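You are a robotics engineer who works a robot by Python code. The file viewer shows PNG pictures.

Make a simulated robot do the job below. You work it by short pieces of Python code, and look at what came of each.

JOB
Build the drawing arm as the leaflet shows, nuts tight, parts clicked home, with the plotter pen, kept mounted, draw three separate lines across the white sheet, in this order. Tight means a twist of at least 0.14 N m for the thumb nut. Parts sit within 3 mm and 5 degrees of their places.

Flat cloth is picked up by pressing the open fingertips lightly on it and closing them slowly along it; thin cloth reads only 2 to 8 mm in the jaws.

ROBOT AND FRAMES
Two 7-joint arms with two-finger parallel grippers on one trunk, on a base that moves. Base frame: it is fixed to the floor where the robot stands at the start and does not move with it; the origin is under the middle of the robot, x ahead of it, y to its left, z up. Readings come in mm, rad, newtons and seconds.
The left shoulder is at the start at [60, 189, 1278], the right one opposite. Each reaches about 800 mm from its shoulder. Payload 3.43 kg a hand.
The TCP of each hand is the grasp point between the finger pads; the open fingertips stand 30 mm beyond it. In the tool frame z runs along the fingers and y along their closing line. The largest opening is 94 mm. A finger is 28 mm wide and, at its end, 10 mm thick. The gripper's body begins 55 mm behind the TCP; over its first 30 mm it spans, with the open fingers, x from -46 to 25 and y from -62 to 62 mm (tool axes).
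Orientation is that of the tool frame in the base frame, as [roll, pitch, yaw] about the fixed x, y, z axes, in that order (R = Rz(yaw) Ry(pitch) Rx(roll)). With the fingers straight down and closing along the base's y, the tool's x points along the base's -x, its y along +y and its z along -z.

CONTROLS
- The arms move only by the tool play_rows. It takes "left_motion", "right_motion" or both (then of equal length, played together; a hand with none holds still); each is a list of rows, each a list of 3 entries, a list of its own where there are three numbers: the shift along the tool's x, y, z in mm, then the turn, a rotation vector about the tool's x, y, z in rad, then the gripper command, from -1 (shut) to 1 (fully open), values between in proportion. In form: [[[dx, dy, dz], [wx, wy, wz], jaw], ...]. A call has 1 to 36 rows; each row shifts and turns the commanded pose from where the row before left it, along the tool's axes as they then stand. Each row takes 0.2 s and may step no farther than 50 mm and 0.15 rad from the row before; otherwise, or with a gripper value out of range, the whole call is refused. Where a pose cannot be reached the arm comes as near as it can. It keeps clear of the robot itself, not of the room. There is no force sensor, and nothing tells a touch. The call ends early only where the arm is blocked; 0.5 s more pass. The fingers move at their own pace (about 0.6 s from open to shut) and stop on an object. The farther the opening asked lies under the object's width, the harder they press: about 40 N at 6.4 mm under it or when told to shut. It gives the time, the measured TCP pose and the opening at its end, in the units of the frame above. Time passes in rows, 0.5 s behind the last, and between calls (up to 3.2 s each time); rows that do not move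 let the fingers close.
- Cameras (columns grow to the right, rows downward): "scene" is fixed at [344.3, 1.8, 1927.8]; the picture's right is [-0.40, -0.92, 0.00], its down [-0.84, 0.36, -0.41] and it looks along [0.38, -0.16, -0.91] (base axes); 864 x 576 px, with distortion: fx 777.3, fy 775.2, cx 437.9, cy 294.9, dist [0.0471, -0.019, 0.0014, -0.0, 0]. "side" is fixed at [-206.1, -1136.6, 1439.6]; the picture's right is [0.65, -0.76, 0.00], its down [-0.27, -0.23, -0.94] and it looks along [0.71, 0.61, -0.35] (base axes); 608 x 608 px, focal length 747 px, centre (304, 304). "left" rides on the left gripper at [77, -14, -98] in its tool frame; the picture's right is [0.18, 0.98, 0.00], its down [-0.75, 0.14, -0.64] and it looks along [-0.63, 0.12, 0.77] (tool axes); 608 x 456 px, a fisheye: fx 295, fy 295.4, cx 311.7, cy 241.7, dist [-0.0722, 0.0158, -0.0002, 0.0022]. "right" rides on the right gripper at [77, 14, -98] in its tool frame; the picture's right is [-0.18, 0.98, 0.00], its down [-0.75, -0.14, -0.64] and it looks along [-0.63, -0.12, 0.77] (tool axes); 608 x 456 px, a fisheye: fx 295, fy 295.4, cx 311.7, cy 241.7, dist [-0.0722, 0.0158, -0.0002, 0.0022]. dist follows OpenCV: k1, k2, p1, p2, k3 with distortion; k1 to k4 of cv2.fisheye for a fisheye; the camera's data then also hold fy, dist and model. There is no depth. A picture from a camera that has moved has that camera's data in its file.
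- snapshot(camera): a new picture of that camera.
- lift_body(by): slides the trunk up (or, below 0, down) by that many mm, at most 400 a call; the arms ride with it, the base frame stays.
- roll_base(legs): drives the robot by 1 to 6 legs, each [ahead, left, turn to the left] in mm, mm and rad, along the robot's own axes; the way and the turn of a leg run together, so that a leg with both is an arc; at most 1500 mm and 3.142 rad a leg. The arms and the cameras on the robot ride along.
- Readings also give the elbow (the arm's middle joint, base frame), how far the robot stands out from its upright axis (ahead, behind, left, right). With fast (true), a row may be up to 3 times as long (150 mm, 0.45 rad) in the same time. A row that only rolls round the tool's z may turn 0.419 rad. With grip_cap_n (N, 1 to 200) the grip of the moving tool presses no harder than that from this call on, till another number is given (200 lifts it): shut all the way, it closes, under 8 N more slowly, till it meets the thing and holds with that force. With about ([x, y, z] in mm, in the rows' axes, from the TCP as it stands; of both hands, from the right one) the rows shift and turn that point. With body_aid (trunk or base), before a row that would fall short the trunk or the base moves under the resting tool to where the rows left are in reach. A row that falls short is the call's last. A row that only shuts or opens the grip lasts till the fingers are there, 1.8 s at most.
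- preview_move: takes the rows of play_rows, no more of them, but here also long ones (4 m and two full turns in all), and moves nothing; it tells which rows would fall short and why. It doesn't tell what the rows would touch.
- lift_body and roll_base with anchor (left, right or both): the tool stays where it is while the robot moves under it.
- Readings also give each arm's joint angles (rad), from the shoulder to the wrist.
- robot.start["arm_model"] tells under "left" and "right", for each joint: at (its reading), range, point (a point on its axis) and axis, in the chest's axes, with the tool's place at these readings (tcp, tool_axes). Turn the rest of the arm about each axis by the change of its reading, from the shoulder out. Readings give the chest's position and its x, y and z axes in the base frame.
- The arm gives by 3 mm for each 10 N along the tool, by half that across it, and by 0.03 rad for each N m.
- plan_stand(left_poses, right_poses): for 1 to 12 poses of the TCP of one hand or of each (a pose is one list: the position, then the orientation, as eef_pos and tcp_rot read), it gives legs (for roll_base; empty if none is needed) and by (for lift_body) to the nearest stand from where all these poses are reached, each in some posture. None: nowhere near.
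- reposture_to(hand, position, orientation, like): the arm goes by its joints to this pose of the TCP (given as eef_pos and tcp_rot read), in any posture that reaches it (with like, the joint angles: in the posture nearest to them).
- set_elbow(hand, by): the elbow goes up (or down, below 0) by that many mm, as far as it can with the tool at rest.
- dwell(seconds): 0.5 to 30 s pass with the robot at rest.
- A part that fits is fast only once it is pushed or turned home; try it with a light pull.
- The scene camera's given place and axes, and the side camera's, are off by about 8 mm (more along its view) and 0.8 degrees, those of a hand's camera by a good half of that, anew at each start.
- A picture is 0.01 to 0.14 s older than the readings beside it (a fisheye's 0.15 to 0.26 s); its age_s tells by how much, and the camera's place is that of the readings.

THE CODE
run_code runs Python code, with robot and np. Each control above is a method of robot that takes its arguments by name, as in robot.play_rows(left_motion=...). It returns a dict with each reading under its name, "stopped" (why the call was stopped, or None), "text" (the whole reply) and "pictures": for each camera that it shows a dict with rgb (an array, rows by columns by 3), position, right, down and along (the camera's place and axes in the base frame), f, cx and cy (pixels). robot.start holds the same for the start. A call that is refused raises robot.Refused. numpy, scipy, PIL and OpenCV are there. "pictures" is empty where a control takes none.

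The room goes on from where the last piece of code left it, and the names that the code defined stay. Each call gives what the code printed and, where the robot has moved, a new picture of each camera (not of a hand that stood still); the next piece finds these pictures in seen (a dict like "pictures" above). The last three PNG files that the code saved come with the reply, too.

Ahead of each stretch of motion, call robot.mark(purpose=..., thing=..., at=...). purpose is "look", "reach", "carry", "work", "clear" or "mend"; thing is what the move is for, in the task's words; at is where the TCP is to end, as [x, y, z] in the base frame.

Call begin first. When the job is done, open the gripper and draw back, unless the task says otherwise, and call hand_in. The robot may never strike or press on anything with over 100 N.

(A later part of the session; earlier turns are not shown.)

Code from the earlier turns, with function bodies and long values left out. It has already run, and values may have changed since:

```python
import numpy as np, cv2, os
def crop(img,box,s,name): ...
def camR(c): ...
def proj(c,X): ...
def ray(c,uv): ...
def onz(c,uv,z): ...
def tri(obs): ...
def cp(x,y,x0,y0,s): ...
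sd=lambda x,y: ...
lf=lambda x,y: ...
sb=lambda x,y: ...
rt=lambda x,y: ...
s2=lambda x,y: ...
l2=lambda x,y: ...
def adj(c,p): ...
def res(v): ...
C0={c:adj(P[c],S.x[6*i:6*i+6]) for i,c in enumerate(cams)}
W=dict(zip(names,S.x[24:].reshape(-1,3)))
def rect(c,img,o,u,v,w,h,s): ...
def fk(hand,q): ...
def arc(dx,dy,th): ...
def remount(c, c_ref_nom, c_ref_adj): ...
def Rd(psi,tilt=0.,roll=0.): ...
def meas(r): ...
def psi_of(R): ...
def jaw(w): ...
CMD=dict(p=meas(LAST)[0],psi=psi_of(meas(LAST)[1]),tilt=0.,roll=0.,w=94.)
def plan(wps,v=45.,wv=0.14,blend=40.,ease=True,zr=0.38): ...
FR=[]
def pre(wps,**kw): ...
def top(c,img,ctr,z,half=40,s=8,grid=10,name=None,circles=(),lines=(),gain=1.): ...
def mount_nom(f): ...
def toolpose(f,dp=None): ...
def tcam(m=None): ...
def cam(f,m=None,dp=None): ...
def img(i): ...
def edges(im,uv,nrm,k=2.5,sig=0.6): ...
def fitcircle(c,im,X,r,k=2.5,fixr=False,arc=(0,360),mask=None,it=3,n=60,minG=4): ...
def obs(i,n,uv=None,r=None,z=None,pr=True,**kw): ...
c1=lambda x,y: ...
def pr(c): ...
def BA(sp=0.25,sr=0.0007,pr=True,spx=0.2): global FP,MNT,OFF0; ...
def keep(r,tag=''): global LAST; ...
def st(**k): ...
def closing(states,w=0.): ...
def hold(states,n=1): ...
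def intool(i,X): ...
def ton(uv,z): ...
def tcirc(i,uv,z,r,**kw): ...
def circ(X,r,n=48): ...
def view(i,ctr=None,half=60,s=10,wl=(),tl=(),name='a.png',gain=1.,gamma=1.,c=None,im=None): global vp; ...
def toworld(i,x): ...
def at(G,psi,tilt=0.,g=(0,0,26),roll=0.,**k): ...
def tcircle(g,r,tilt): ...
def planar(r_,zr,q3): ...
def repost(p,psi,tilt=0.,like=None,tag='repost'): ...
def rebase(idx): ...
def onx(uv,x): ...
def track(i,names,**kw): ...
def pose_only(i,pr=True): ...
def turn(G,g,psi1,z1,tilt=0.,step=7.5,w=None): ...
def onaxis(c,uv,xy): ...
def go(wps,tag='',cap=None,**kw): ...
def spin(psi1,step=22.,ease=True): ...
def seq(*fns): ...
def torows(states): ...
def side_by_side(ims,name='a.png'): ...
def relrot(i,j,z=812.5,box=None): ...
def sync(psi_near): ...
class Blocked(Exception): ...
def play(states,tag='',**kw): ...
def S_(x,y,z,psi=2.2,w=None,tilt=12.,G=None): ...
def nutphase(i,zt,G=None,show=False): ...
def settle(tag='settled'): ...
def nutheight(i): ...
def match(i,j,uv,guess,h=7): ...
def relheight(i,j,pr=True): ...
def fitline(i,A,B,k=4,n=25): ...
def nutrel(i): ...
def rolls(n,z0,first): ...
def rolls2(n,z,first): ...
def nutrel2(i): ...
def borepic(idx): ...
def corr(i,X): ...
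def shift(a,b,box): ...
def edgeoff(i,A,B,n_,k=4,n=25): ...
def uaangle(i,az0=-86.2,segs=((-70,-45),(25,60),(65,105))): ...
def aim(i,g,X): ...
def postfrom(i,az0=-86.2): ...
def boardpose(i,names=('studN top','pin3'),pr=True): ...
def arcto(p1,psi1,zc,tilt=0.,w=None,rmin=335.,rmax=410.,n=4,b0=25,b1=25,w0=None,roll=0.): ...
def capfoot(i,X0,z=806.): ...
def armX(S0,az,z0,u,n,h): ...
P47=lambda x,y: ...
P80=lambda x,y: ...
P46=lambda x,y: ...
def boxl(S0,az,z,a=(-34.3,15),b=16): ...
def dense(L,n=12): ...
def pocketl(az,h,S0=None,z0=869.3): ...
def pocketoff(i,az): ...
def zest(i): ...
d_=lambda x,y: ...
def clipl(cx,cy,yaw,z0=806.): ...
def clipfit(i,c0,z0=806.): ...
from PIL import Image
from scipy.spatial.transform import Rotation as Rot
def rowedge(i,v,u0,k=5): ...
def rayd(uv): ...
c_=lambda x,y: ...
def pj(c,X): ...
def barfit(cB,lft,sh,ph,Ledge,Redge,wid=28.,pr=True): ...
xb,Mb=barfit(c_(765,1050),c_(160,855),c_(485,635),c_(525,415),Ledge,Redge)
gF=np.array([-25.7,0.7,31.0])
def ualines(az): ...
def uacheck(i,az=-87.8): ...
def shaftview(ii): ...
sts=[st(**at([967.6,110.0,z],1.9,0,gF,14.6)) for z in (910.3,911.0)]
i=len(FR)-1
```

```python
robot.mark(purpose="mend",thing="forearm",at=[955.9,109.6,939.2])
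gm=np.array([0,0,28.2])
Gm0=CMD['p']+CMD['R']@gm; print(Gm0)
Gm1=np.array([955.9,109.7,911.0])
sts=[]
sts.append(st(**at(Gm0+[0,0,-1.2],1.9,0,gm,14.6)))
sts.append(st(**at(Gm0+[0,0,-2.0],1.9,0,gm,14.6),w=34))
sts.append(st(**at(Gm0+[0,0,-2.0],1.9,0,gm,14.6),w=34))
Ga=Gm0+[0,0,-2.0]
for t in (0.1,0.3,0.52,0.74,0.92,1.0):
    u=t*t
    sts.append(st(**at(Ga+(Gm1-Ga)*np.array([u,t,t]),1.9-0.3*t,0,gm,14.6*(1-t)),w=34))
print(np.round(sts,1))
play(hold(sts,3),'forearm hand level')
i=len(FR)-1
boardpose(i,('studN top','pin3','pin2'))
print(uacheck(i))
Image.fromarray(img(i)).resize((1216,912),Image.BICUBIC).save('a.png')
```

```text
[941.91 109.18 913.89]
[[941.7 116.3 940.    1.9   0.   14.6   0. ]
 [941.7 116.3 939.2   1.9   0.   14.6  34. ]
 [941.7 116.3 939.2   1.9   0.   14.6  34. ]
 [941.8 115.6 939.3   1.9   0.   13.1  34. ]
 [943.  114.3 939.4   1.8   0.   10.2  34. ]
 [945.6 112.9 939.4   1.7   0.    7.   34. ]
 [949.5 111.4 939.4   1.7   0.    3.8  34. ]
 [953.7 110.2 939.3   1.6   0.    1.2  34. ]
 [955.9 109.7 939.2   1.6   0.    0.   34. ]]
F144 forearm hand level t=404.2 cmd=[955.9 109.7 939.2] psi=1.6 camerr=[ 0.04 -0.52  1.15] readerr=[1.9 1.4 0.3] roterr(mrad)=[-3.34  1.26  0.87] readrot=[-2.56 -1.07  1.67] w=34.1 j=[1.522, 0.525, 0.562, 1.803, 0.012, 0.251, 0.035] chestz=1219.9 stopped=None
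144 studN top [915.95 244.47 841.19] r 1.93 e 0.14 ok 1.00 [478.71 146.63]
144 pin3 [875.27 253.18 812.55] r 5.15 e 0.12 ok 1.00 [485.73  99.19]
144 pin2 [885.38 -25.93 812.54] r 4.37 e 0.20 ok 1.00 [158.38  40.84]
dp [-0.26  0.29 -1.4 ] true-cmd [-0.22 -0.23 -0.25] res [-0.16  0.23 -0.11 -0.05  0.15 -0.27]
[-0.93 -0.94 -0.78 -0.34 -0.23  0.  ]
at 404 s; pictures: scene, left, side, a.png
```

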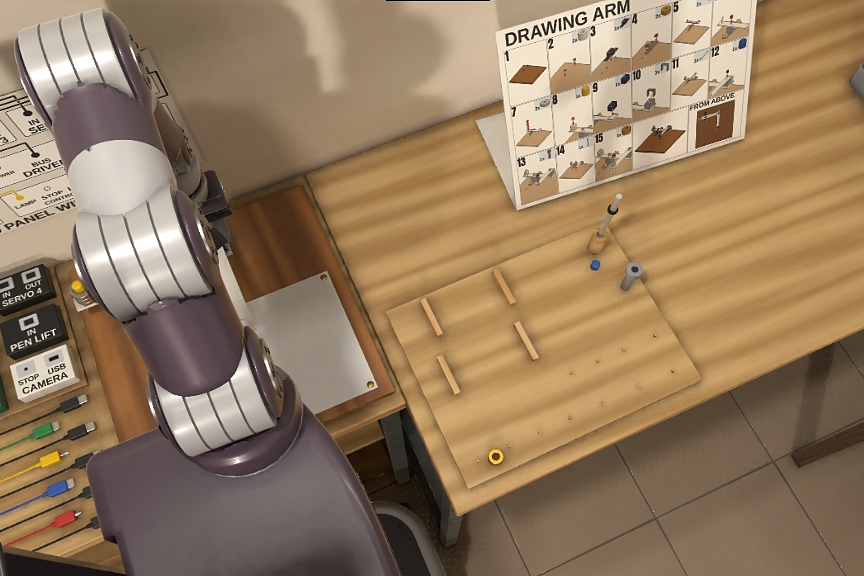

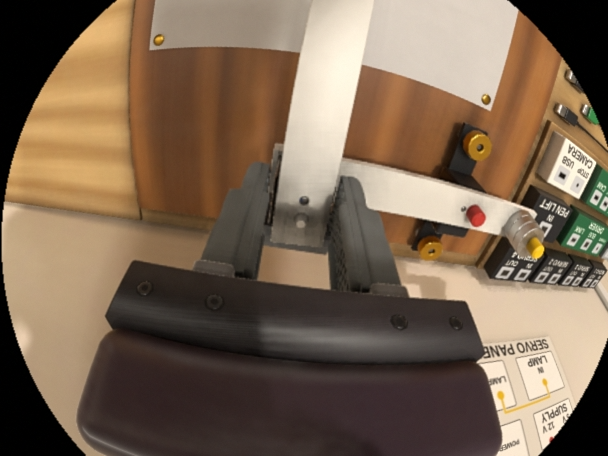

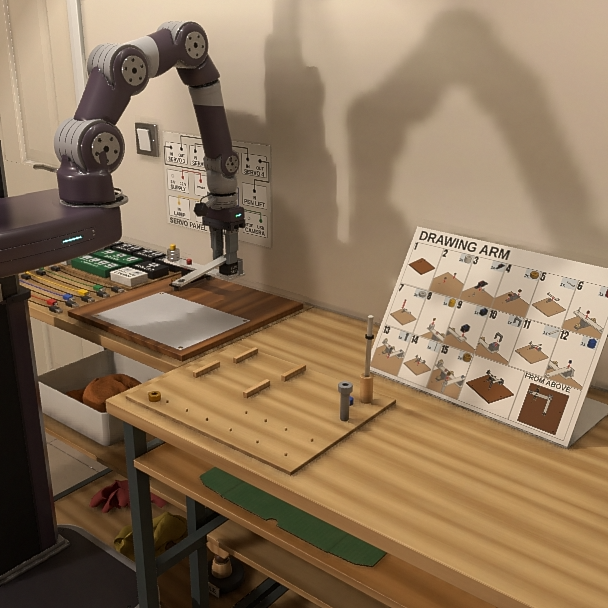

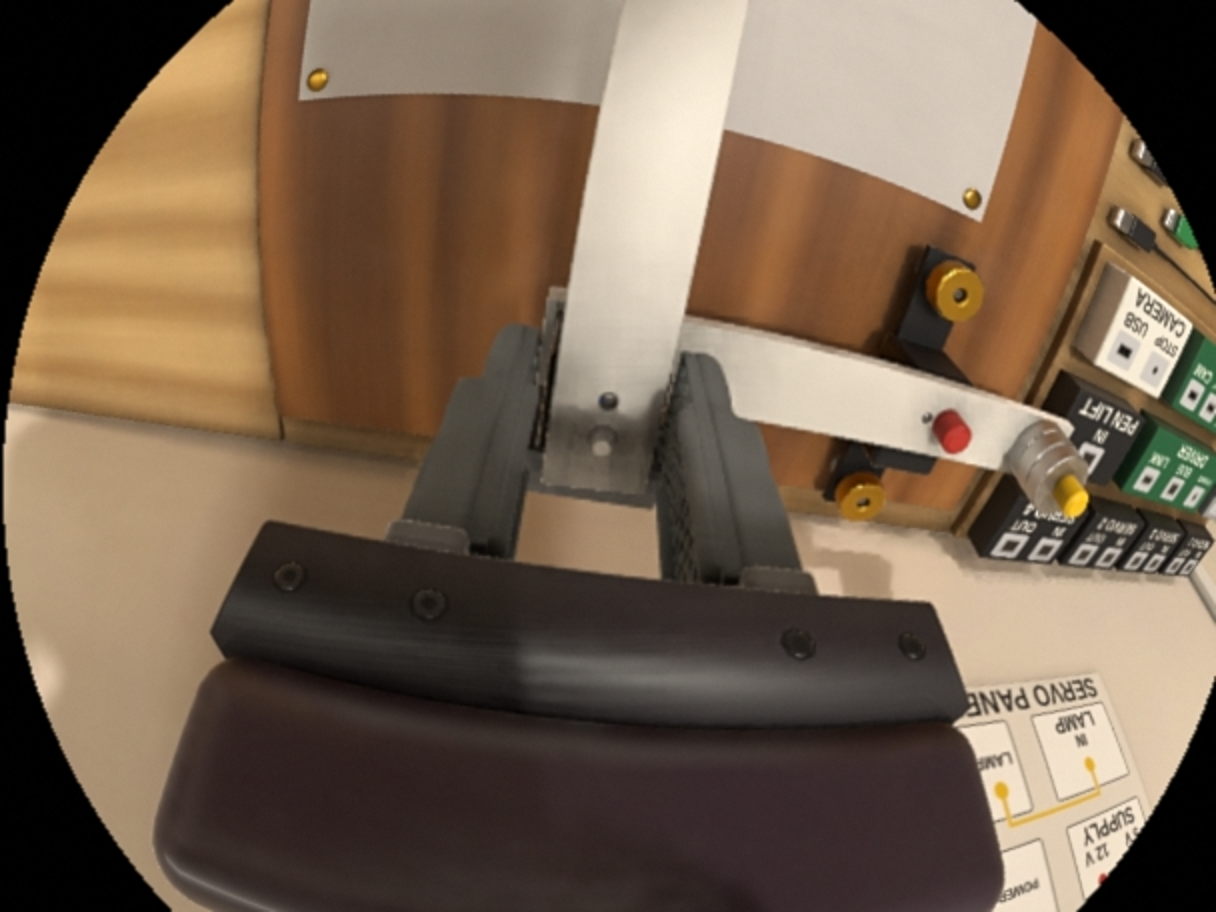

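```python
view(144,ctr=(300,220),half=40,s=15,name='a.png',gamma=0.8)
def edges(i,Lg,Rg,Lr,Rr):
    Le=[];Re=[]
    for v in Lr:
        u,s=rowedge(i,v,np.interp(v,*Lg),4); Le.append((u,v))
    for v in Rr:
        u,s=rowedge(i,v,np.interp(v,*Rg),4); Re.append((u,v))
    return Le,Re
Le,Re=edges(144,([0,52,140],[311,299,285]),([0,65,155],[372,361,342]),list(range(4,46,6))+list(range(58,140,8)),list(range(4,60,6))+list(range(72,152,8)))
print(np.round(Le,1).tolist(),np.round(Re,1).tolist())
im=Image.fromarray(seen['side']['rgb']).crop((150,225,270,315)).resize((1200,900),Image.BICUBIC); im.save('b.png')
```

```text
view origin 260 180 scale 15
[[311.3, 4.0], [309.4, 10.0], [308.4, 16.0], [306.7, 22.0], [305.5, 28.0], [304.5, 34.0], [303.4, 40.0], [298.6, 58.0], [297.4, 66.0], [295.7, 74.0], [294.3, 82.0], [292.6, 90.0], [291.4, 98.0], [289.6, 106.0], [288.5, 114.0], [287.4, 122.0], [286.2, 130.0], [284.6, 138.0]] [[372.7, 4.0], [371.6, 10.0], [370.4, 16.0], [369.2, 22.0], [367.8, 28.0], [366.7, 34.0], [365.6, 40.0], [364.4, 46.0], [363.3, 52.0], [361.8, 58.0], [359.5, 72.0], [357.7, 80.0], [356.3, 88.0], [354.5, 96.0], [352.7, 104.0], [351.4, 112.0], [349.5, 120.0], [347.6, 128.0], [346.3, 136.0], [344.4, 144.0]]
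at 404 s; pictures: a.png, b.png
```

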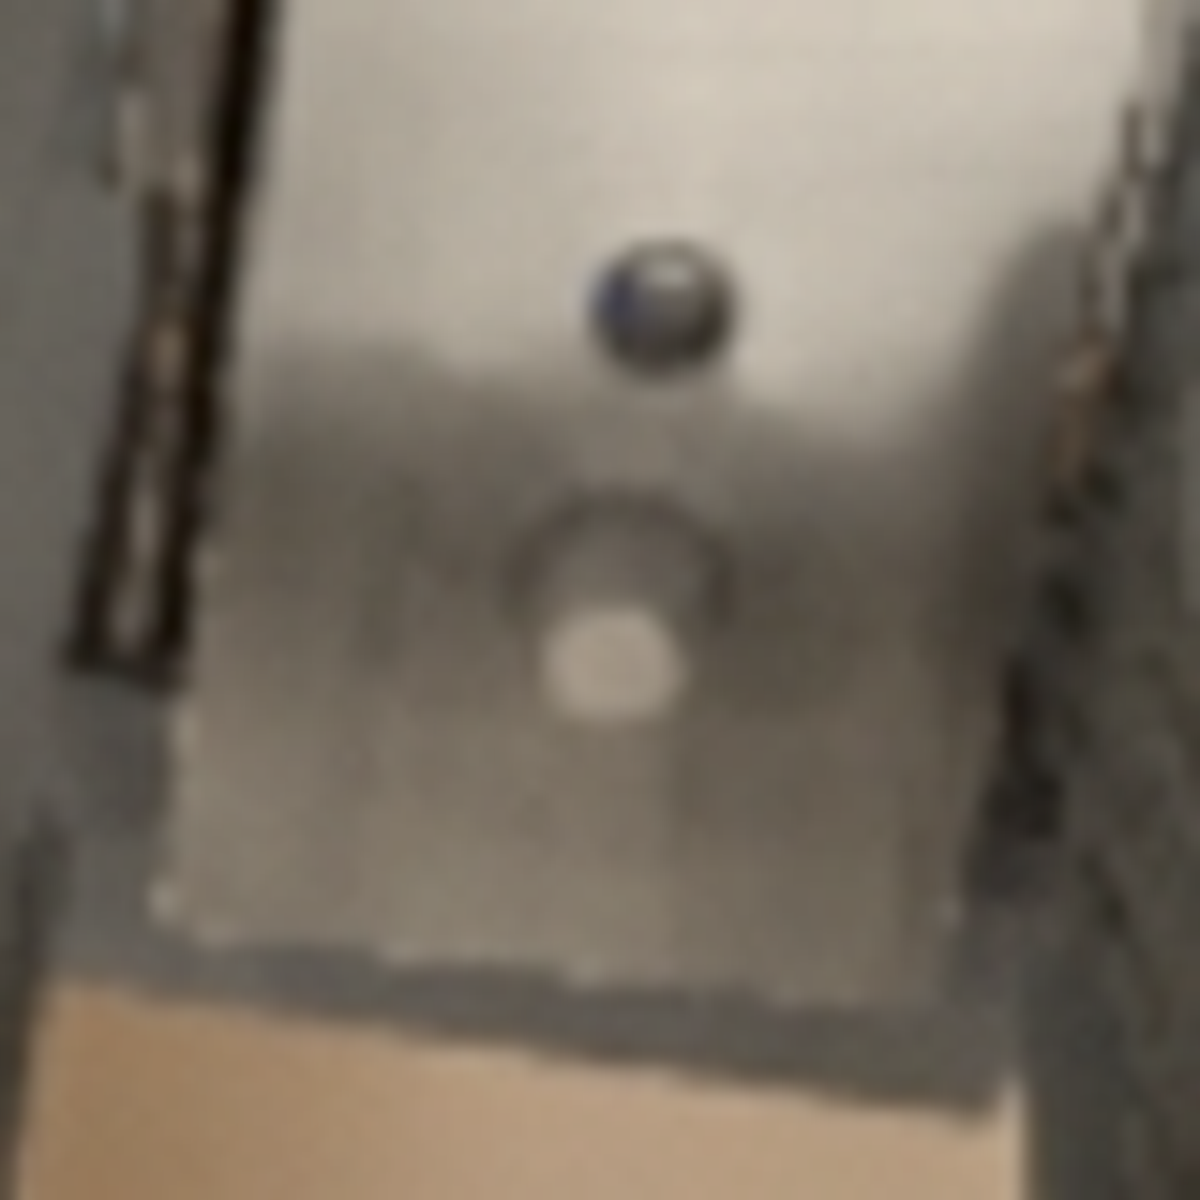

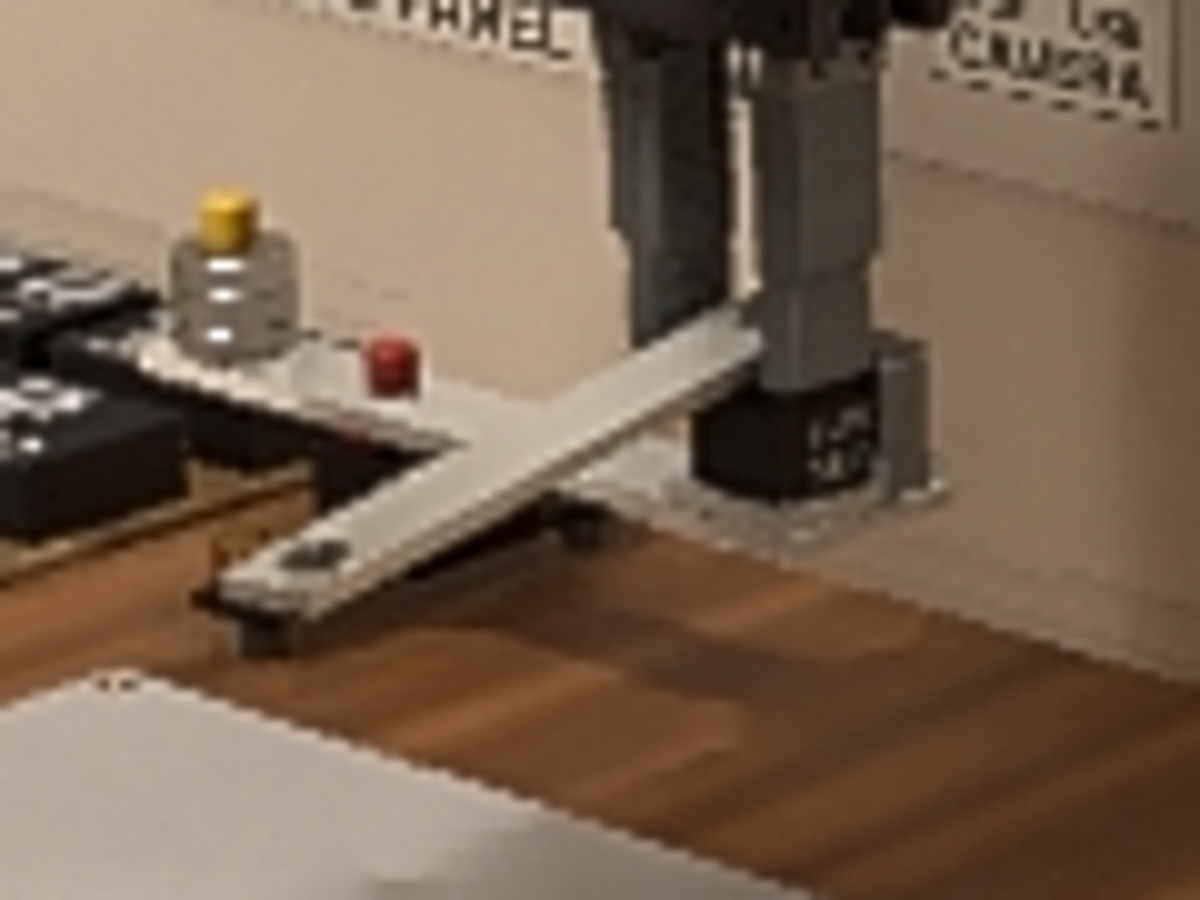

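```python
c2=lambda x,y: cp(x,y,260,180,15)
xb2,Mb2=barfit(c2(935,1018),c2(200,945),c2(622,590),c2(662,308),Le,Re)
for q in [(12,-14,0),(12,-14,6),(12,14,0),(12,14,6),(0,0,0),(0,0,6),(14,0,6),(150,0,0)]: print(q,np.round(Mb2(q),1),np.round(toworld(144,Mb2(q)),1))
print('side cam big hole', onaxis(C0['side'],cp(316,555,150,225,10),(818,107)), np.round(proj(C0['side'],np.array([[818,107,914.],[818,107,894.]])),1), cp(316,555,150,225,10))
```

```text
[ -9.5    1.58  20.77   3.59 -10.47  -0.34  15.87] sd [0.48 0.11 0.66 0.96 0.51 0.09 0.14] rms 0.15 [-0.15  0.17 -0.2  -0.52  0.34  0.24 -0.13]
(12, -14, 0) [  2.4 -12.5  22.1] [953.6  96.9 916.9]
(12, -14, 6) [  1.3 -12.8  28. ] [954.7  96.5 911. ]
(12, 14, 0) [ 2.2 15.5 23.8] [953.  124.8 915.1]
(12, 14, 6) [ 1.1 15.1 29.7] [954.1 124.5 909.2]
(0, 0, 0) [-9.5  1.6 20.8] [965.1 111.2 918.2]
(0, 0, 6) [-10.6   1.2  26.7] [966.2 110.9 912.3]
(14, 0, 6) [ 3.2  1.1 29.2] [952.4 110.4 909.7]
(150, 0, 0) [138.    0.7  48. ] [817.7 106.3 891.1]
side cam big hole [818.86 106.29 894.94] [[180.2 272. ]
 [180.7 280.5]] (181.15, 280.05)
at 404 s; pictures: none, as the robot has not moved
```

```python
robot.mark(purpose="mend",thing="forearm",at=[955,111,940.3])
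sts=[st(p=np.array([955.0,110.9,940.3]),psi=1.8,w=34),st(p=np.array([955.0,110.9,940.3]),psi=1.8,w=0)]
play(hold(sts,3),'forearm regrip',grip_cap_n=40)
i=len(FR)-1
boardpose(i,('studN top','pin3','pin2'))
print(uacheck(i))
view(i,ctr=(300,220),half=40,s=15,name='a.png',gamma=0.8)
```

```text
F145 forearm regrip t=405.5 cmd=[955.  110.9 940.3] psi=1.8 camerr=[0.3  1.13 1.44] readerr=[1.9 0.6 1.9] roterr(mrad)=[-1.18  0.49 -2.07] readrot=[-1.62  0.95 -1.82] w=27.5 j=[1.524, 0.52, 0.562, 1.806, 0.009, 0.251, 0.038] chestz=1219.9 stopped=None
Traceback (most recent call last):
  File "code202", line 5, in <module>
    boardpose(i,('studN top','pin3','pin2'))
    ~~~~~~~~~^^^^^^^^^^^^^^^^^^^^^^^^^^^^^^^
  File "code135", line 4, in boardpose
    obs(i,names[0],k=4,pr=False); obs(i,names[0],uv=HO[i,names[0]],k=2,pr=False); pose_only(i,False)
    ~~~^^^^^^^^^^^^^^^^^^^^^^^^^
  File "code15", line 44, in obs
    X,rr,e,ok=fitcircle(c,img(i),X,RAD[n] if r is None else r,**kw); HO[i,n]=proj(c,X)[0]
              ~~~~~~~~~^^^^^^^^^^^^^^^^^^^^^^^^^^^^^^^^^^^^^^^^^^^^
  File "code15", line 31, in fitcircle
    e,g=edges(sub,uv-off,nr,k if i==0 else min(k,1.5)); e+=off
        ~~~~~^^^^^^^^^^^^^^^^^^^^^^^^^^^^^^^^^^^^^^^^^
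TypeError: edges() missing 1 required positional argument: 'Rr'
at 406 s; pictures: scene, left, side
```

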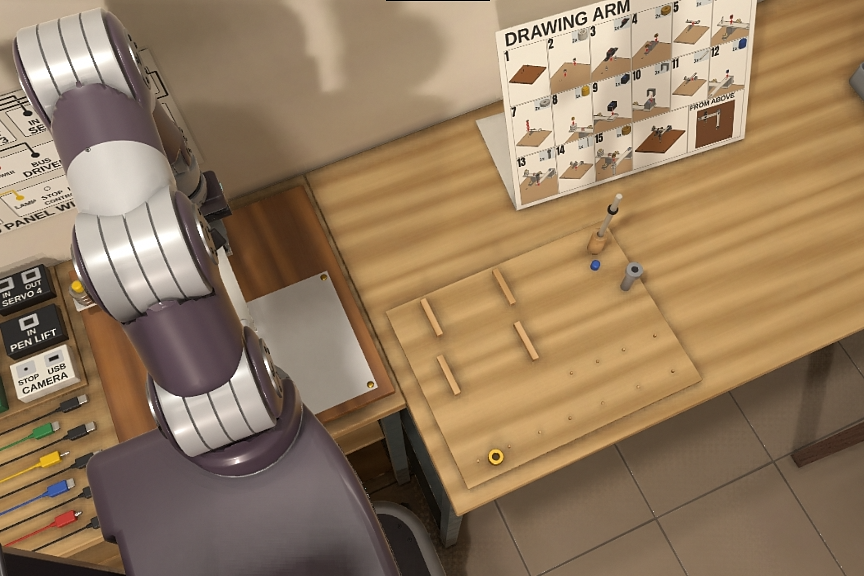

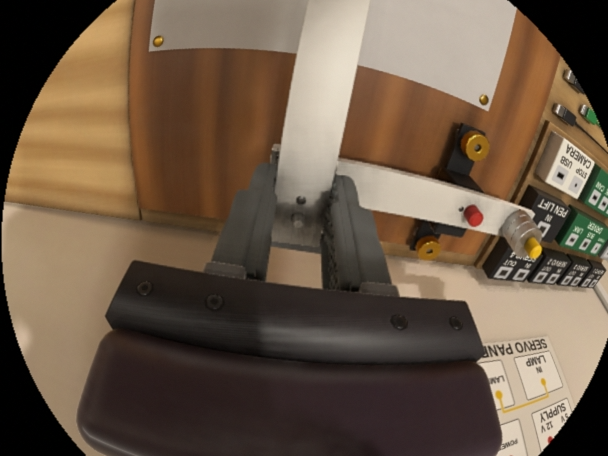

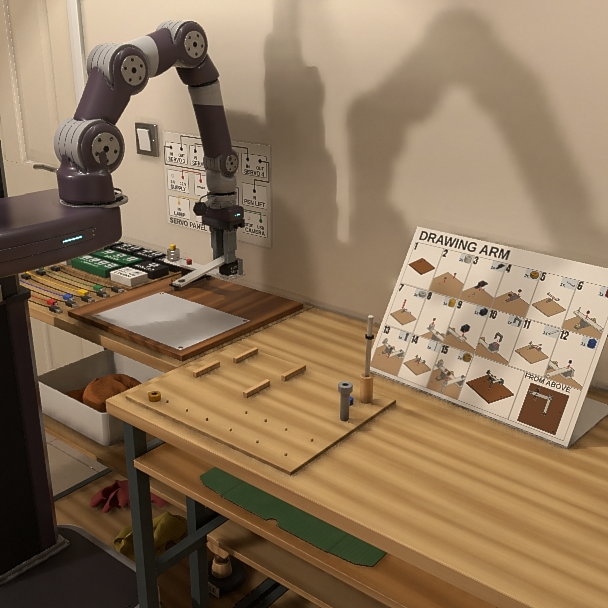

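```python
import linecache,ast
baredges=edges
found=False
for k in range(1,200):
    src=''.join(linecache.getlines('code%d'%k))
    if 'def edges(' in src and 'Lg' not in src:
        for nd in ast.parse(src).body:
            if isinstance(nd,ast.FunctionDef) and nd.name=='edges':
                s=ast.get_source_segment(src,nd); print(k,s); last=s; found=True
if found: exec(last,globals())
# list all names ever defined as functions, to avoid clashes
names={}
for k in range(1,210):
    src=''.join(linecache.getlines('code%d'%k))
    try:
        for nd in ast.parse(src).body:
            if isinstance(nd,ast.FunctionDef): names.setdefault(nd.name,[]).append(k)
    except Exception as e: pass
print(names)
```

```text
15 def edges(im,uv,nrm,k=2.5,sig=0.6):
    ts=np.arange(-k,k+.01,.125); pts=uv[:,None,:]+ts[None,:,None]*nrm[:,None,:]
    g=np.stack([ndi.map_coordinates(im[...,ch].astype(float),[pts[...,1],pts[...,0]],order=3,mode='nearest') for ch in range(3)],-1)
    g=ndi.gaussian_filter1d(g,sig/.125,axis=1,order=1,mode='nearest'); m=np.linalg.norm(g,axis=2)/.125
    j=np.argmax(m,1); ok=(j>0)&(j<len(ts)-1)
    return uv+ts[j][:,None]*nrm,m[np.arange(len(j)),j]*ok
{'crop': [1], 'camR': [3], 'proj': [3], 'ray': [3], 'onz': [3], 'tri': [3], 'cp': [3], 'adj': [5], 'res': [5], 'rect': [6, 7], 'fk': [8], 'arc': [10], 'remount': [11], 'Rd': [13], 'meas': [13], 'psi_of': [13], 'jaw': [13], 'plan': [13], 'torows': [13, 55], 'keep': [13, 18], 'play': [13, 67], 'go': [13, 55], 'pre': [13], 'top': [13], 'mount_nom': [15], 'toolpose': [15], 'tcam': [15], 'cam': [15], 'img': [15], 'edges': [15, 200], 'fitcircle': [15], 'obs': [15], 'pr': [16], 'BA': [17], 'st': [20], 'closing': [20], 'hold': [20], 'intool': [21], 'ton': [22], 'tcirc': [22], 'circ': [24], 'view': [24], 'toworld':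 [25], 'at': [27], 'tcircle': [31], 'planar': [35], 'repost': [36], 'rebase': [38], 'onx': [42], 'track': [48], 'pose_only': [48], 'turn': [50], 'onaxis': [51], 'spin': [55], 'seq': [55], 'side_by_side': [58], 'relrot': [62], 'sync': [65], 'S_': [75], 'nutphase': [76], 'settle': [77], 'rolls': [78, 81], 'nutheight': [78], 'match': [79], 'relheight': [79], 'fitline': [80], 'nutrel': [80], 'rolls2': [90], 'nutrel2': [91], 'borepic': [97], 'arcto': [114, 138], 'corr': [116], 'shift': [118], 'edgeoff': [123], 'uaangle': [130], 'aim': [131], 'postfrom': [134], 'boardpose': [135], 'capfoot': [143], 'armX': [151], 'f': [151, 159], 'boxl': [152], 'dense': [152], 'pocketl': [154], 'pocketoff': [155], 'zest': [157], 'clipl': [160], 'clipfit': [161], 'rowedge': [179], 'rayd': [179], 'barfit': [180, 181], 'pj': [181], 'ualines': [184], 'uacheck': [190], 'shaftview': [196]}
at 406 s; pictures: none, as the robot has not moved
```

```python
def srcof(n):
    k=names[n][-1]; src=''.join(linecache.getlines('code%d'%k))
    return [ast.get_source_segment(src,nd) for nd in ast.parse(src).body if isinstance(nd,ast.FunctionDef) and nd.name==n][-1]
for n in ('Rd','at','st','plan','play','go','pre','arcto','seq','closing','capfoot','boardpose','aim','corr','tcirc','ton','fitcircle','jaw'): print(srcof(n))
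i=145
boardpose(i,('studN top','pin3','pin2'))
print(uacheck(i))
view(i,ctr=(300,220),half=40,s=15,name='a.png',gamma=0.8)
```

```text
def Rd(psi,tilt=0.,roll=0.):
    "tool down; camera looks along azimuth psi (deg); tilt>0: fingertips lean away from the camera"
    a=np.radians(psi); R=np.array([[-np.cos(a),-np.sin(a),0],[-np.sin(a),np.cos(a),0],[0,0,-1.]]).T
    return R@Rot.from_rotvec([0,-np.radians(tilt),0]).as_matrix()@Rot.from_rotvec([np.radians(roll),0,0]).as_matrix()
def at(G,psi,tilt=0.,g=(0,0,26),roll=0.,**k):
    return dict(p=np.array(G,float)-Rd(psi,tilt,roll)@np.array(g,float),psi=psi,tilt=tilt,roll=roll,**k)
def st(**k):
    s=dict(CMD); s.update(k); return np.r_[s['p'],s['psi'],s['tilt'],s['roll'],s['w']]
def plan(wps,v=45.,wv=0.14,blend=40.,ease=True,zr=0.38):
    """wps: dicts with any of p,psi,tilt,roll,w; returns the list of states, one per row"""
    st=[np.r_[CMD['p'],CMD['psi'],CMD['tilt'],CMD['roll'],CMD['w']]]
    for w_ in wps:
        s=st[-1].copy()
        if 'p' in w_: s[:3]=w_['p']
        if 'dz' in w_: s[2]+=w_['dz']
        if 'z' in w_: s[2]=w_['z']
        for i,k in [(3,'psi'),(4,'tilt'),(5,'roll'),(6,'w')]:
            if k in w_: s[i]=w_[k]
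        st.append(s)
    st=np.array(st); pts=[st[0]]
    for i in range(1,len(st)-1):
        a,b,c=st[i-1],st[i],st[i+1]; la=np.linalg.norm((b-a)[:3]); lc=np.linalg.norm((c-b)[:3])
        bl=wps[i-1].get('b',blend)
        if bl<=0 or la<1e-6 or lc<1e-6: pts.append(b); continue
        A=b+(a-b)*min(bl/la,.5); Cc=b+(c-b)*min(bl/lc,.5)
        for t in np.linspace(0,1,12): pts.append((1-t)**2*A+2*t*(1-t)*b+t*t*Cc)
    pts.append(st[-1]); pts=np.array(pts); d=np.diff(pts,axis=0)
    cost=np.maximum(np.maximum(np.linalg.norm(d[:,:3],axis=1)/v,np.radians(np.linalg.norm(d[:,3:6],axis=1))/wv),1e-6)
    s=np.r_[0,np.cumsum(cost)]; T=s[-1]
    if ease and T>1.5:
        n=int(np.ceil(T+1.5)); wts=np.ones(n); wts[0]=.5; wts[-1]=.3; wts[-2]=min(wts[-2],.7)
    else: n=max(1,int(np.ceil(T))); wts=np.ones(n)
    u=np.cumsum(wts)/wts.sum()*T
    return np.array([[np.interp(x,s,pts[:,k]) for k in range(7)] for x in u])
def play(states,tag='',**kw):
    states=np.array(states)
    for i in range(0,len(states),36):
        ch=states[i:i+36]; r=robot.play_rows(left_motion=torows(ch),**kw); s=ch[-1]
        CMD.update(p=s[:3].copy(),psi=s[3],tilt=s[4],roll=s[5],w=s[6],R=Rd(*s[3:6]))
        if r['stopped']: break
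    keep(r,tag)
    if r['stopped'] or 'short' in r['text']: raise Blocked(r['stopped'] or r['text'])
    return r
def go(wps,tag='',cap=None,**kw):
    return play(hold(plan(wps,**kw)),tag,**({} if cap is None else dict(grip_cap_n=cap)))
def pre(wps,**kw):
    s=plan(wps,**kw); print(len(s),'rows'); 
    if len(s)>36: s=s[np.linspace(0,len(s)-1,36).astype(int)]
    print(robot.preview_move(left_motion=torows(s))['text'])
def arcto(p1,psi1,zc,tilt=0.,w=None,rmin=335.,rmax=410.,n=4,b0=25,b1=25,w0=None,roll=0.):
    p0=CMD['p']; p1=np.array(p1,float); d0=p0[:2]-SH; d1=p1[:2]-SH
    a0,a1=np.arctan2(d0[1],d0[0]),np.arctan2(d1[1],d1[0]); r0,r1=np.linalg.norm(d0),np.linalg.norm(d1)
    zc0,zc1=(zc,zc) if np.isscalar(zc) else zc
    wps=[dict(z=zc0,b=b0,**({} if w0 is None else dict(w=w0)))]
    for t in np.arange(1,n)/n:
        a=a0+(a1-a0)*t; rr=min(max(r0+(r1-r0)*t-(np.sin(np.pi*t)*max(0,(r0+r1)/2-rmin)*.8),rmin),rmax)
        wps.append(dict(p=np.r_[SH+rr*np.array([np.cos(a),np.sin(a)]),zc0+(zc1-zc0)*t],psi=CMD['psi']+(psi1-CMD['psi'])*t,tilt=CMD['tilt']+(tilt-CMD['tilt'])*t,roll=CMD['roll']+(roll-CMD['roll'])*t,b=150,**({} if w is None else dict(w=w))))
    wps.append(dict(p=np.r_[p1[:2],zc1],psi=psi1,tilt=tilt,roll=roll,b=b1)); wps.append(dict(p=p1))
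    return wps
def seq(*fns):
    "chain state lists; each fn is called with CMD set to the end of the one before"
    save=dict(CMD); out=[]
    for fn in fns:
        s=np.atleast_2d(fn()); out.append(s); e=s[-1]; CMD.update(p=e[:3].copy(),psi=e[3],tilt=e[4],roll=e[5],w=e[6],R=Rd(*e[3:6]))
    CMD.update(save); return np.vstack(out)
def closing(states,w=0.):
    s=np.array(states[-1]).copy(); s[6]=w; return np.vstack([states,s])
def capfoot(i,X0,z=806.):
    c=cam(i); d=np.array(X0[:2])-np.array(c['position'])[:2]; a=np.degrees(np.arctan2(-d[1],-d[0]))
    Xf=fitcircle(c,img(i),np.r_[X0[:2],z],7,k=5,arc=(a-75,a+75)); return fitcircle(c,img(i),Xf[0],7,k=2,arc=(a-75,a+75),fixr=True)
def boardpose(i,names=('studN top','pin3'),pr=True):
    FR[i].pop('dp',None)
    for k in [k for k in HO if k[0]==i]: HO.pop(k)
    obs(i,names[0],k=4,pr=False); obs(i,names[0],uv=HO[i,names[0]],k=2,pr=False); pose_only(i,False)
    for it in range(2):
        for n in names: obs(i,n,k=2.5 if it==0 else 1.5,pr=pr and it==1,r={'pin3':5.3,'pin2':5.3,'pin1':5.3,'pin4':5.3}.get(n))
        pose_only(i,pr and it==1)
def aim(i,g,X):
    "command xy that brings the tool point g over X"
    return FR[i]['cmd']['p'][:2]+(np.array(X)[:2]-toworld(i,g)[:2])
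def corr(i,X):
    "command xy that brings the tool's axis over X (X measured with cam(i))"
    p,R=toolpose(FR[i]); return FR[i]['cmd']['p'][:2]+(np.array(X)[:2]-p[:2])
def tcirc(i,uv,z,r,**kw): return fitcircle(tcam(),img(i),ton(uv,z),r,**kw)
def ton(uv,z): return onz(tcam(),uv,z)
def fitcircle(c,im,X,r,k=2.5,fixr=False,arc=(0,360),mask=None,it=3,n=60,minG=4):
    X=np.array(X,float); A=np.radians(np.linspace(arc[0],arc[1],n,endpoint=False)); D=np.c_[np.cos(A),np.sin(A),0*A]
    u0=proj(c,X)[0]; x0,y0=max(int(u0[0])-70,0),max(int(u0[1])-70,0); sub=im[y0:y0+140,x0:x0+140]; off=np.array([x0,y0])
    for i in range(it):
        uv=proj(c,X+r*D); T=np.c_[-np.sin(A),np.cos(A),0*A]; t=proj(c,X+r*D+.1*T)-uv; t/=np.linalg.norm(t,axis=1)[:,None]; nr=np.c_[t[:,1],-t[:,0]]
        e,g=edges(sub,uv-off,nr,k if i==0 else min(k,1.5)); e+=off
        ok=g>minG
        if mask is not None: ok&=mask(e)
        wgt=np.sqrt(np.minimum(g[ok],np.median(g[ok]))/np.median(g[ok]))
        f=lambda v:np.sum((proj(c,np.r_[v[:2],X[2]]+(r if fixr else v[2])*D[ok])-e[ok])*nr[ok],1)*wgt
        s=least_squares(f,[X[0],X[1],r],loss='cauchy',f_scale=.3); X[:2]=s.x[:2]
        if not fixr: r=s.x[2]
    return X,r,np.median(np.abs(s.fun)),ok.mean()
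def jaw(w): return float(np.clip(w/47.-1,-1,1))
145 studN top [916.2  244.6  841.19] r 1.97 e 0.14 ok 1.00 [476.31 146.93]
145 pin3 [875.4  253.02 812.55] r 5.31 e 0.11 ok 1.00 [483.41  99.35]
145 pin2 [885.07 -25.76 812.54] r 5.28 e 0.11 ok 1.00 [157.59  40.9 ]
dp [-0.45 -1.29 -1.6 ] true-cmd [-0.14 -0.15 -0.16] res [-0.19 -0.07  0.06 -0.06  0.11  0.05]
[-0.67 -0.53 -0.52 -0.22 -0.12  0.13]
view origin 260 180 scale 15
at 406 s; pictures: a.png
```

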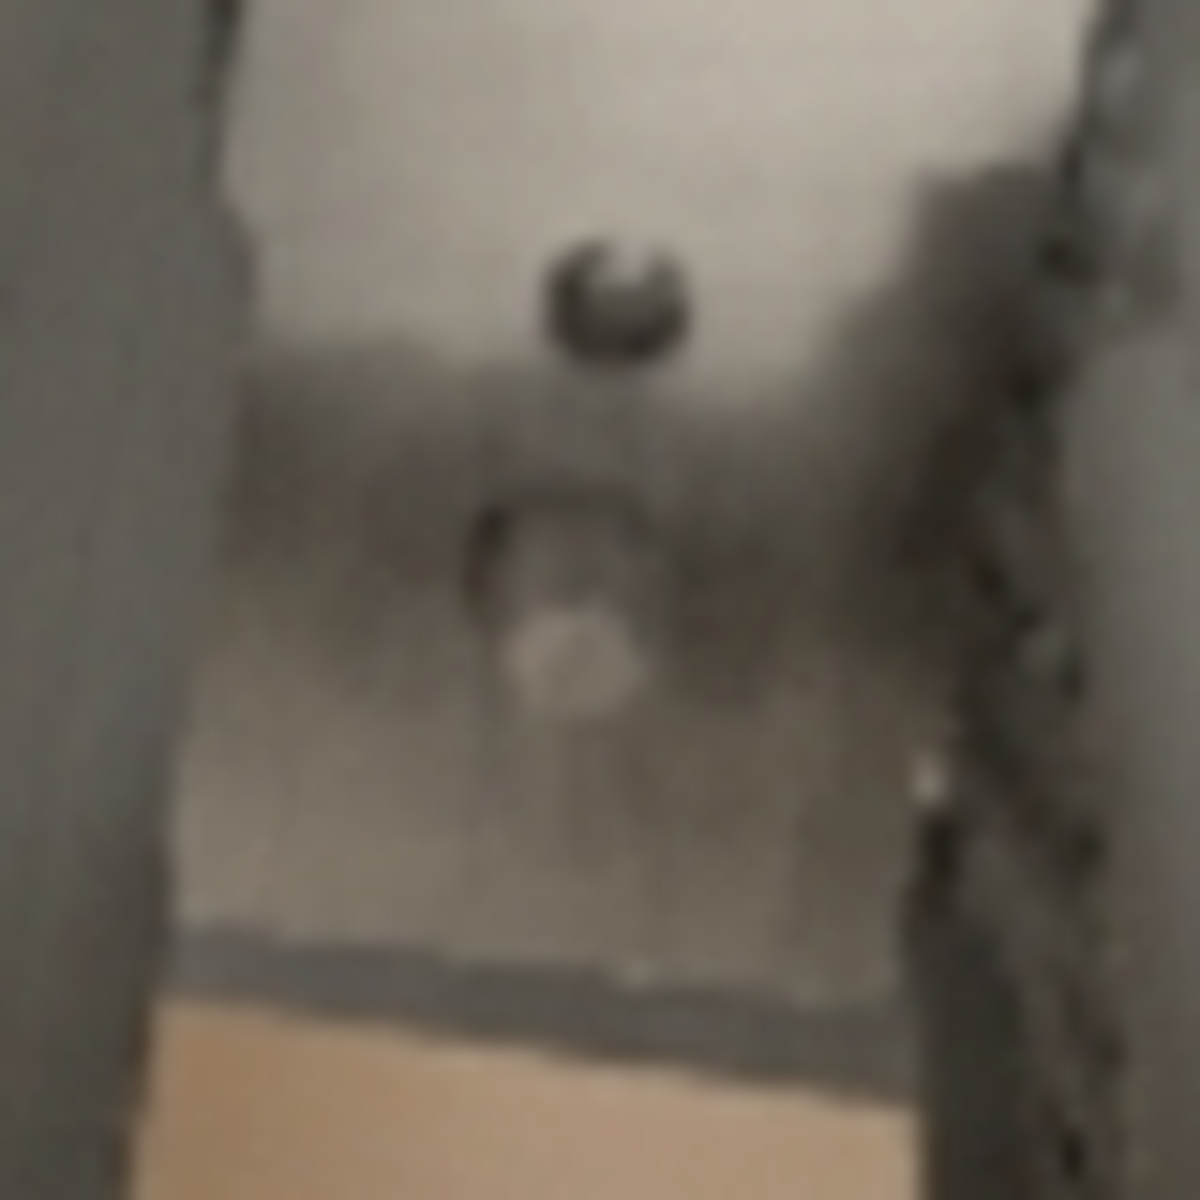

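```python
Le,Re=baredges(145,([0,52,140],[308,296,282]),([0,65,155],[369,358,339]),list(range(4,46,6))+list(range(58,140,8)),list(range(4,60,6))+list(range(72,152,8)))
xb3,Mb3=barfit(c2(893,1005),c2(190,928),c2(572,585),c2(617,303),Le,Re)
for q in [(12,-14,0),(12,-14,6),(12,14,0),(12,14,6),(0,0,0),(0,0,6),(14,0,6),(150,0,0)]: print(q,np.round(Mb3(q),1),np.round(toworld(145,Mb3(q)),1))
for wid in (27.5,28.3,28.6):
    barfit(c2(893,1005),c2(190,928),c2(572,585),c2(617,303),Le,Re,wid=wid)
im=Image.fromarray(seen['side']['rgb']).crop((165,265,205,295)).resize((1200,900),Image.BICUBIC); im.save('b.png')
SIDE145=seen['side']['rgb'].copy()
```

```text
[-10.84   0.18  22.75   2.3  -10.24  -0.48  15.8 ] sd [0.48 0.11 0.66 1.02 0.52 0.09 0.14] rms 0.18 [-0.32  0.22  0.11 -0.73  0.14  0.31 -0.21]
(12, -14, 0) [  1.  -13.9  24.3] [954.3  96.8 915.8]
(12, -14, 6) [ -0.1 -14.1  30.2] [955.4  96.6 909.9]
(12, 14, 0) [ 1.  14.1 25.4] [953.4 124.7 914.7]
(12, 14, 6) [-0.1 13.8 31.3] [954.5 124.5 908.8]
(0, 0, 0) [-10.8   0.2  22.7] [965.7 111.2 917.4]
(0, 0, 6) [-11.9  -0.1  28.6] [966.7 111.  911.5]
(14, 0, 6) [ 1.9 -0.2 31.1] [953.  110.5 909. ]
(150, 0, 0) [136.8  -1.1  49.4] [818.2 105.6 890.8]
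[-9.95  0.11 21.47  2.05 -9.5  -0.56 15.77] sd [0.47 0.11 0.65 1.01 0.51 0.09 0.14] rms 0.2 [-0.46  0.25  0.18 -0.71  0.21  0.24 -0.23]
[-11.37   0.22  23.5    2.46 -10.68  -0.43  15.82] sd [0.49 0.11 0.67 1.03 0.52 0.09 0.14] rms 0.17 [-0.24  0.2   0.08 -0.75  0.1   0.35 -0.2 ]
[-11.89   0.26  24.25   2.63 -11.11  -0.38  15.84] sd [0.5  0.11 0.68 1.05 0.53 0.09 0.14] rms 0.16 [-0.16  0.17  0.04 -0.76  0.06  0.39 -0.19]
at 406 s; pictures: b.png
```

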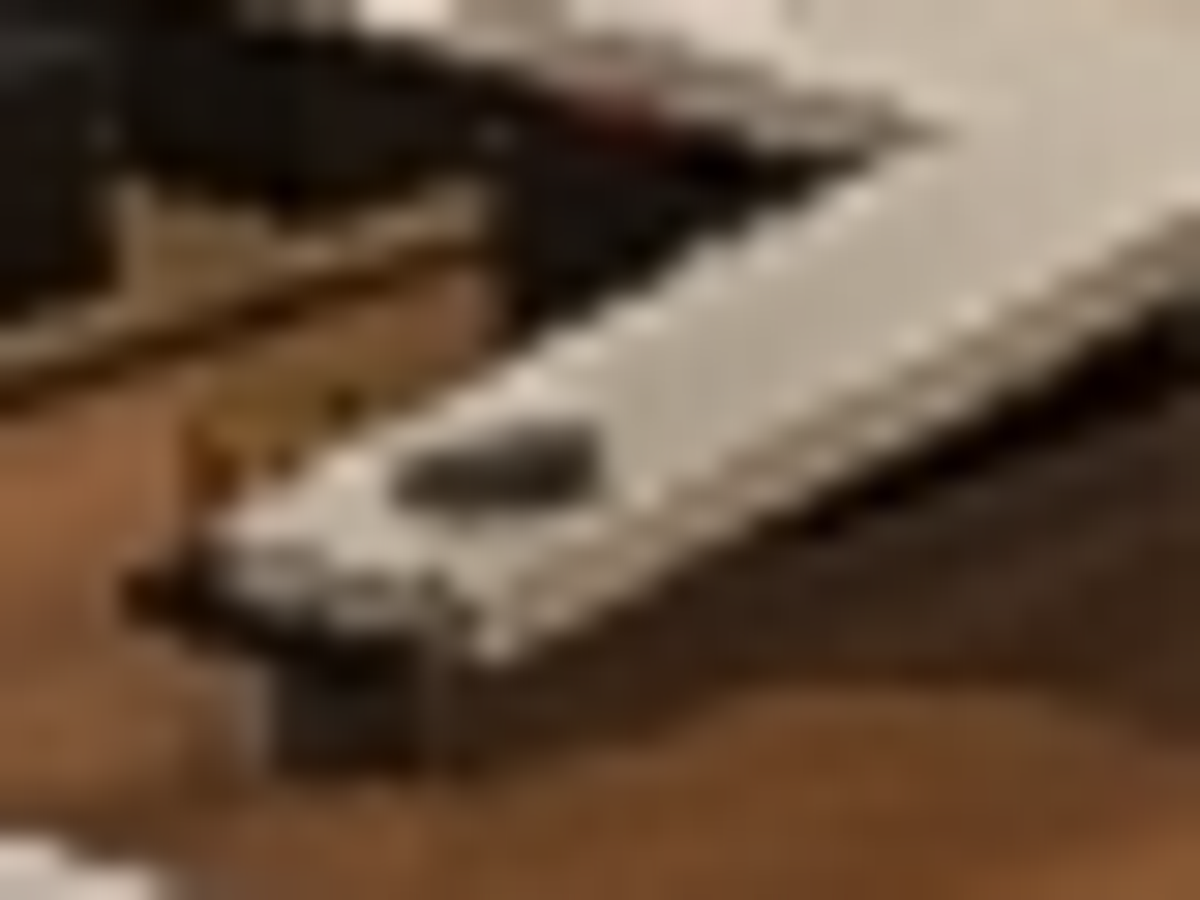

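```python
for nm,X,uv in (('ycap',(960,304.6,909),(228,197)),('rcap',(962.3,246.6,882),(392,345)),('pin3',(875.26,253.65,813),(115,683))):
    print(nm,np.round(pj(C0['side'],X),2),np.round(cp(*uv,150,225,10),2))
from PIL import ImageDraw
def sview(c,rgb,box,s,L=(),name='a.png',gamma=1.):
    im=Image.fromarray((255*(rgb/255.)**gamma).astype(np.uint8)).crop(box).resize(((box[2]-box[0])*s,(box[3]-box[1])*s),Image.BICUBIC); d=ImageDraw.Draw(im)
    for l in L:
        u=(proj(c,np.array(l,float))-np.array(box[:2])+.5)*s; d.line([tuple(x) for x in u],fill=(0,255,0))
    im.save(name); return im
Wb=lambda q: toworld(145,Mb3(q))
sview(C0['side'],SIDE145,(140,230,260,330),10,[[Wb(q) for q in ((-16,-14,0),(166,-14,0),(166,14,0),(-16,14,0))],circ(Wb((150,0,0)),9),circ(np.array((960,304.6,909)),7),circ(np.array((962.3,246.6,882)),7),circ(np.array((875.26,253.65,813)),5.3),circ(np.array(W['pin2']),5.3),circ(np.array(W['pin4']),5.3)])
```

```text
ycap [172.27 244.5 ] [172.35 244.25]
rcap [188.64 259.  ] [188.75 259.05]
pin3 [161.17 293.07] [161.05 292.85]
at 406 s; pictures: a.png
```

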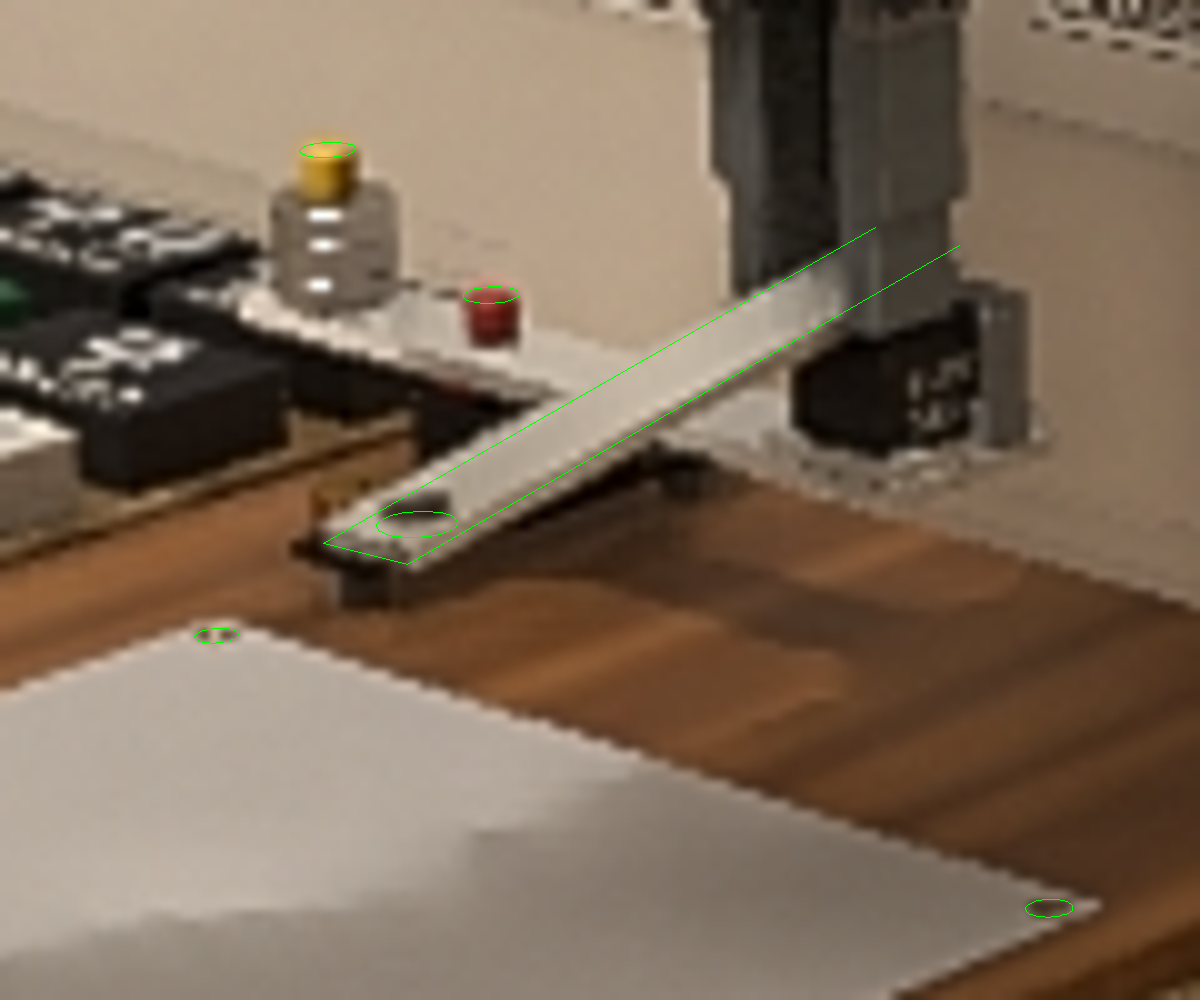

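```python
gH=np.array([-11.9,0.1,26.5])
G0=CMD['p']+CMD['R']@gH; print(G0,toworld(145,gH))
robot.mark(purpose="mend",thing="forearm",at=[960,111,952])
TL,RL,PS=-8.7,-1.5,1.8
sts=[st(**at(G0+[0,0,dz],PS,TL*t,gH,RL*t)) for t,dz in ((0.2,0),(0.55,0.3),(0.85,1),(1,3),(1,7),(1,10.5),(1,12.3))]
print(np.round(sts,1))
print(robot.preview_move(left_motion=torows(np.array(sts)))['text'])
play(hold(sts,3),'forearm clear')
i=len(FR)-1
boardpose(i,('studN top','pin3','pin2'))
print(uacheck(i),'hole centre',toworld(i,gH))
view(i,ctr=(300,220),half=40,s=15,name='b.png',gamma=0.8)
sd=robot.snapshot(camera='side')['pictures']['side']['rgb']
Rb3=Rot.from_euler('xyz',[1.5,-8.7,-0.48],degrees=True).as_matrix()
Mf=lambda q: gH+Rb3@(np.array(q,float)-[0,0,3])
def sidebar(i,sd):
    Wb=lambda q: toworld(i,Mf(q))
    print('big hole',np.round(Wb((150,0,0)),1),'hole top',np.round(Wb((0,0,0)),1))
    sview(C0['side'],sd,(140,220,260,310),10,[[Wb(q) for q in ((-16,-14,0),(166,-14,0),(166,14,0),(-16,14,0))],circ(Wb((150,0,0)),9)])
sidebar(i,sd)
```

```text
[966.89 111.37 913.8 ] [966.74 111.16 913.64]
[[955.8 110.8 940.6   1.8  -1.7  -0.3   0. ]
 [957.3 110.6 941.5   1.8  -4.8  -0.8   0. ]
 [958.5 110.4 942.6   1.8  -7.4  -1.3   0. ]
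 [959.2 110.3 944.8   1.8  -8.7  -1.5   0. ]
 [959.2 110.3 948.8   1.8  -8.7  -1.5   0. ]
 [959.2 110.3 952.3   1.8  -8.7  -1.5   0. ]
 [959.2 110.3 954.1   1.8  -8.7  -1.5   0. ]]
every row is in reach
F146 forearm clear t=407.6 cmd=[959.16 110.34 954.08] psi=1.8 camerr=[-0.3  -0.74  0.81] readerr=[0.54 0.36 1.52] roterr(mrad)=[-1.62  3.14  0.05] readrot=[-1.64  2.1   2.42] w=27.5 j=[1.511, 0.581, 0.48, 1.717, -0.031, 0.517, 0.087] chestz=1219.9 stopped=None
146 studN top [915.86 245.06 841.19] r 2.39 e 0.24 ok 1.00 [457.79 148.8 ]
146 pin3 [875.46 253.83 812.55] r 5.34 e 0.11 ok 1.00 [461.31 107.2 ]
146 pin2 [885.08 -25.76 812.54] r 5.33 e 0.12 ok 1.00 [163.95  57.66]
dp [ 0.92  0.35 -0.63] true-cmd [ 0.61 -0.38  0.18] res [-0.06  0.29 -0.03 -0.33  0.13  0.04]
[-0.29 -1.08 -0.1   0.11  0.36  0.38] hole centre [967.42 110.95 926.25]
view origin 260 180 scale 15
big hole [817.5 105.6 929.7] hole top [967.4 111.  929.3]
at 408 s; pictures: scene, left, side, b.png, a.png
```

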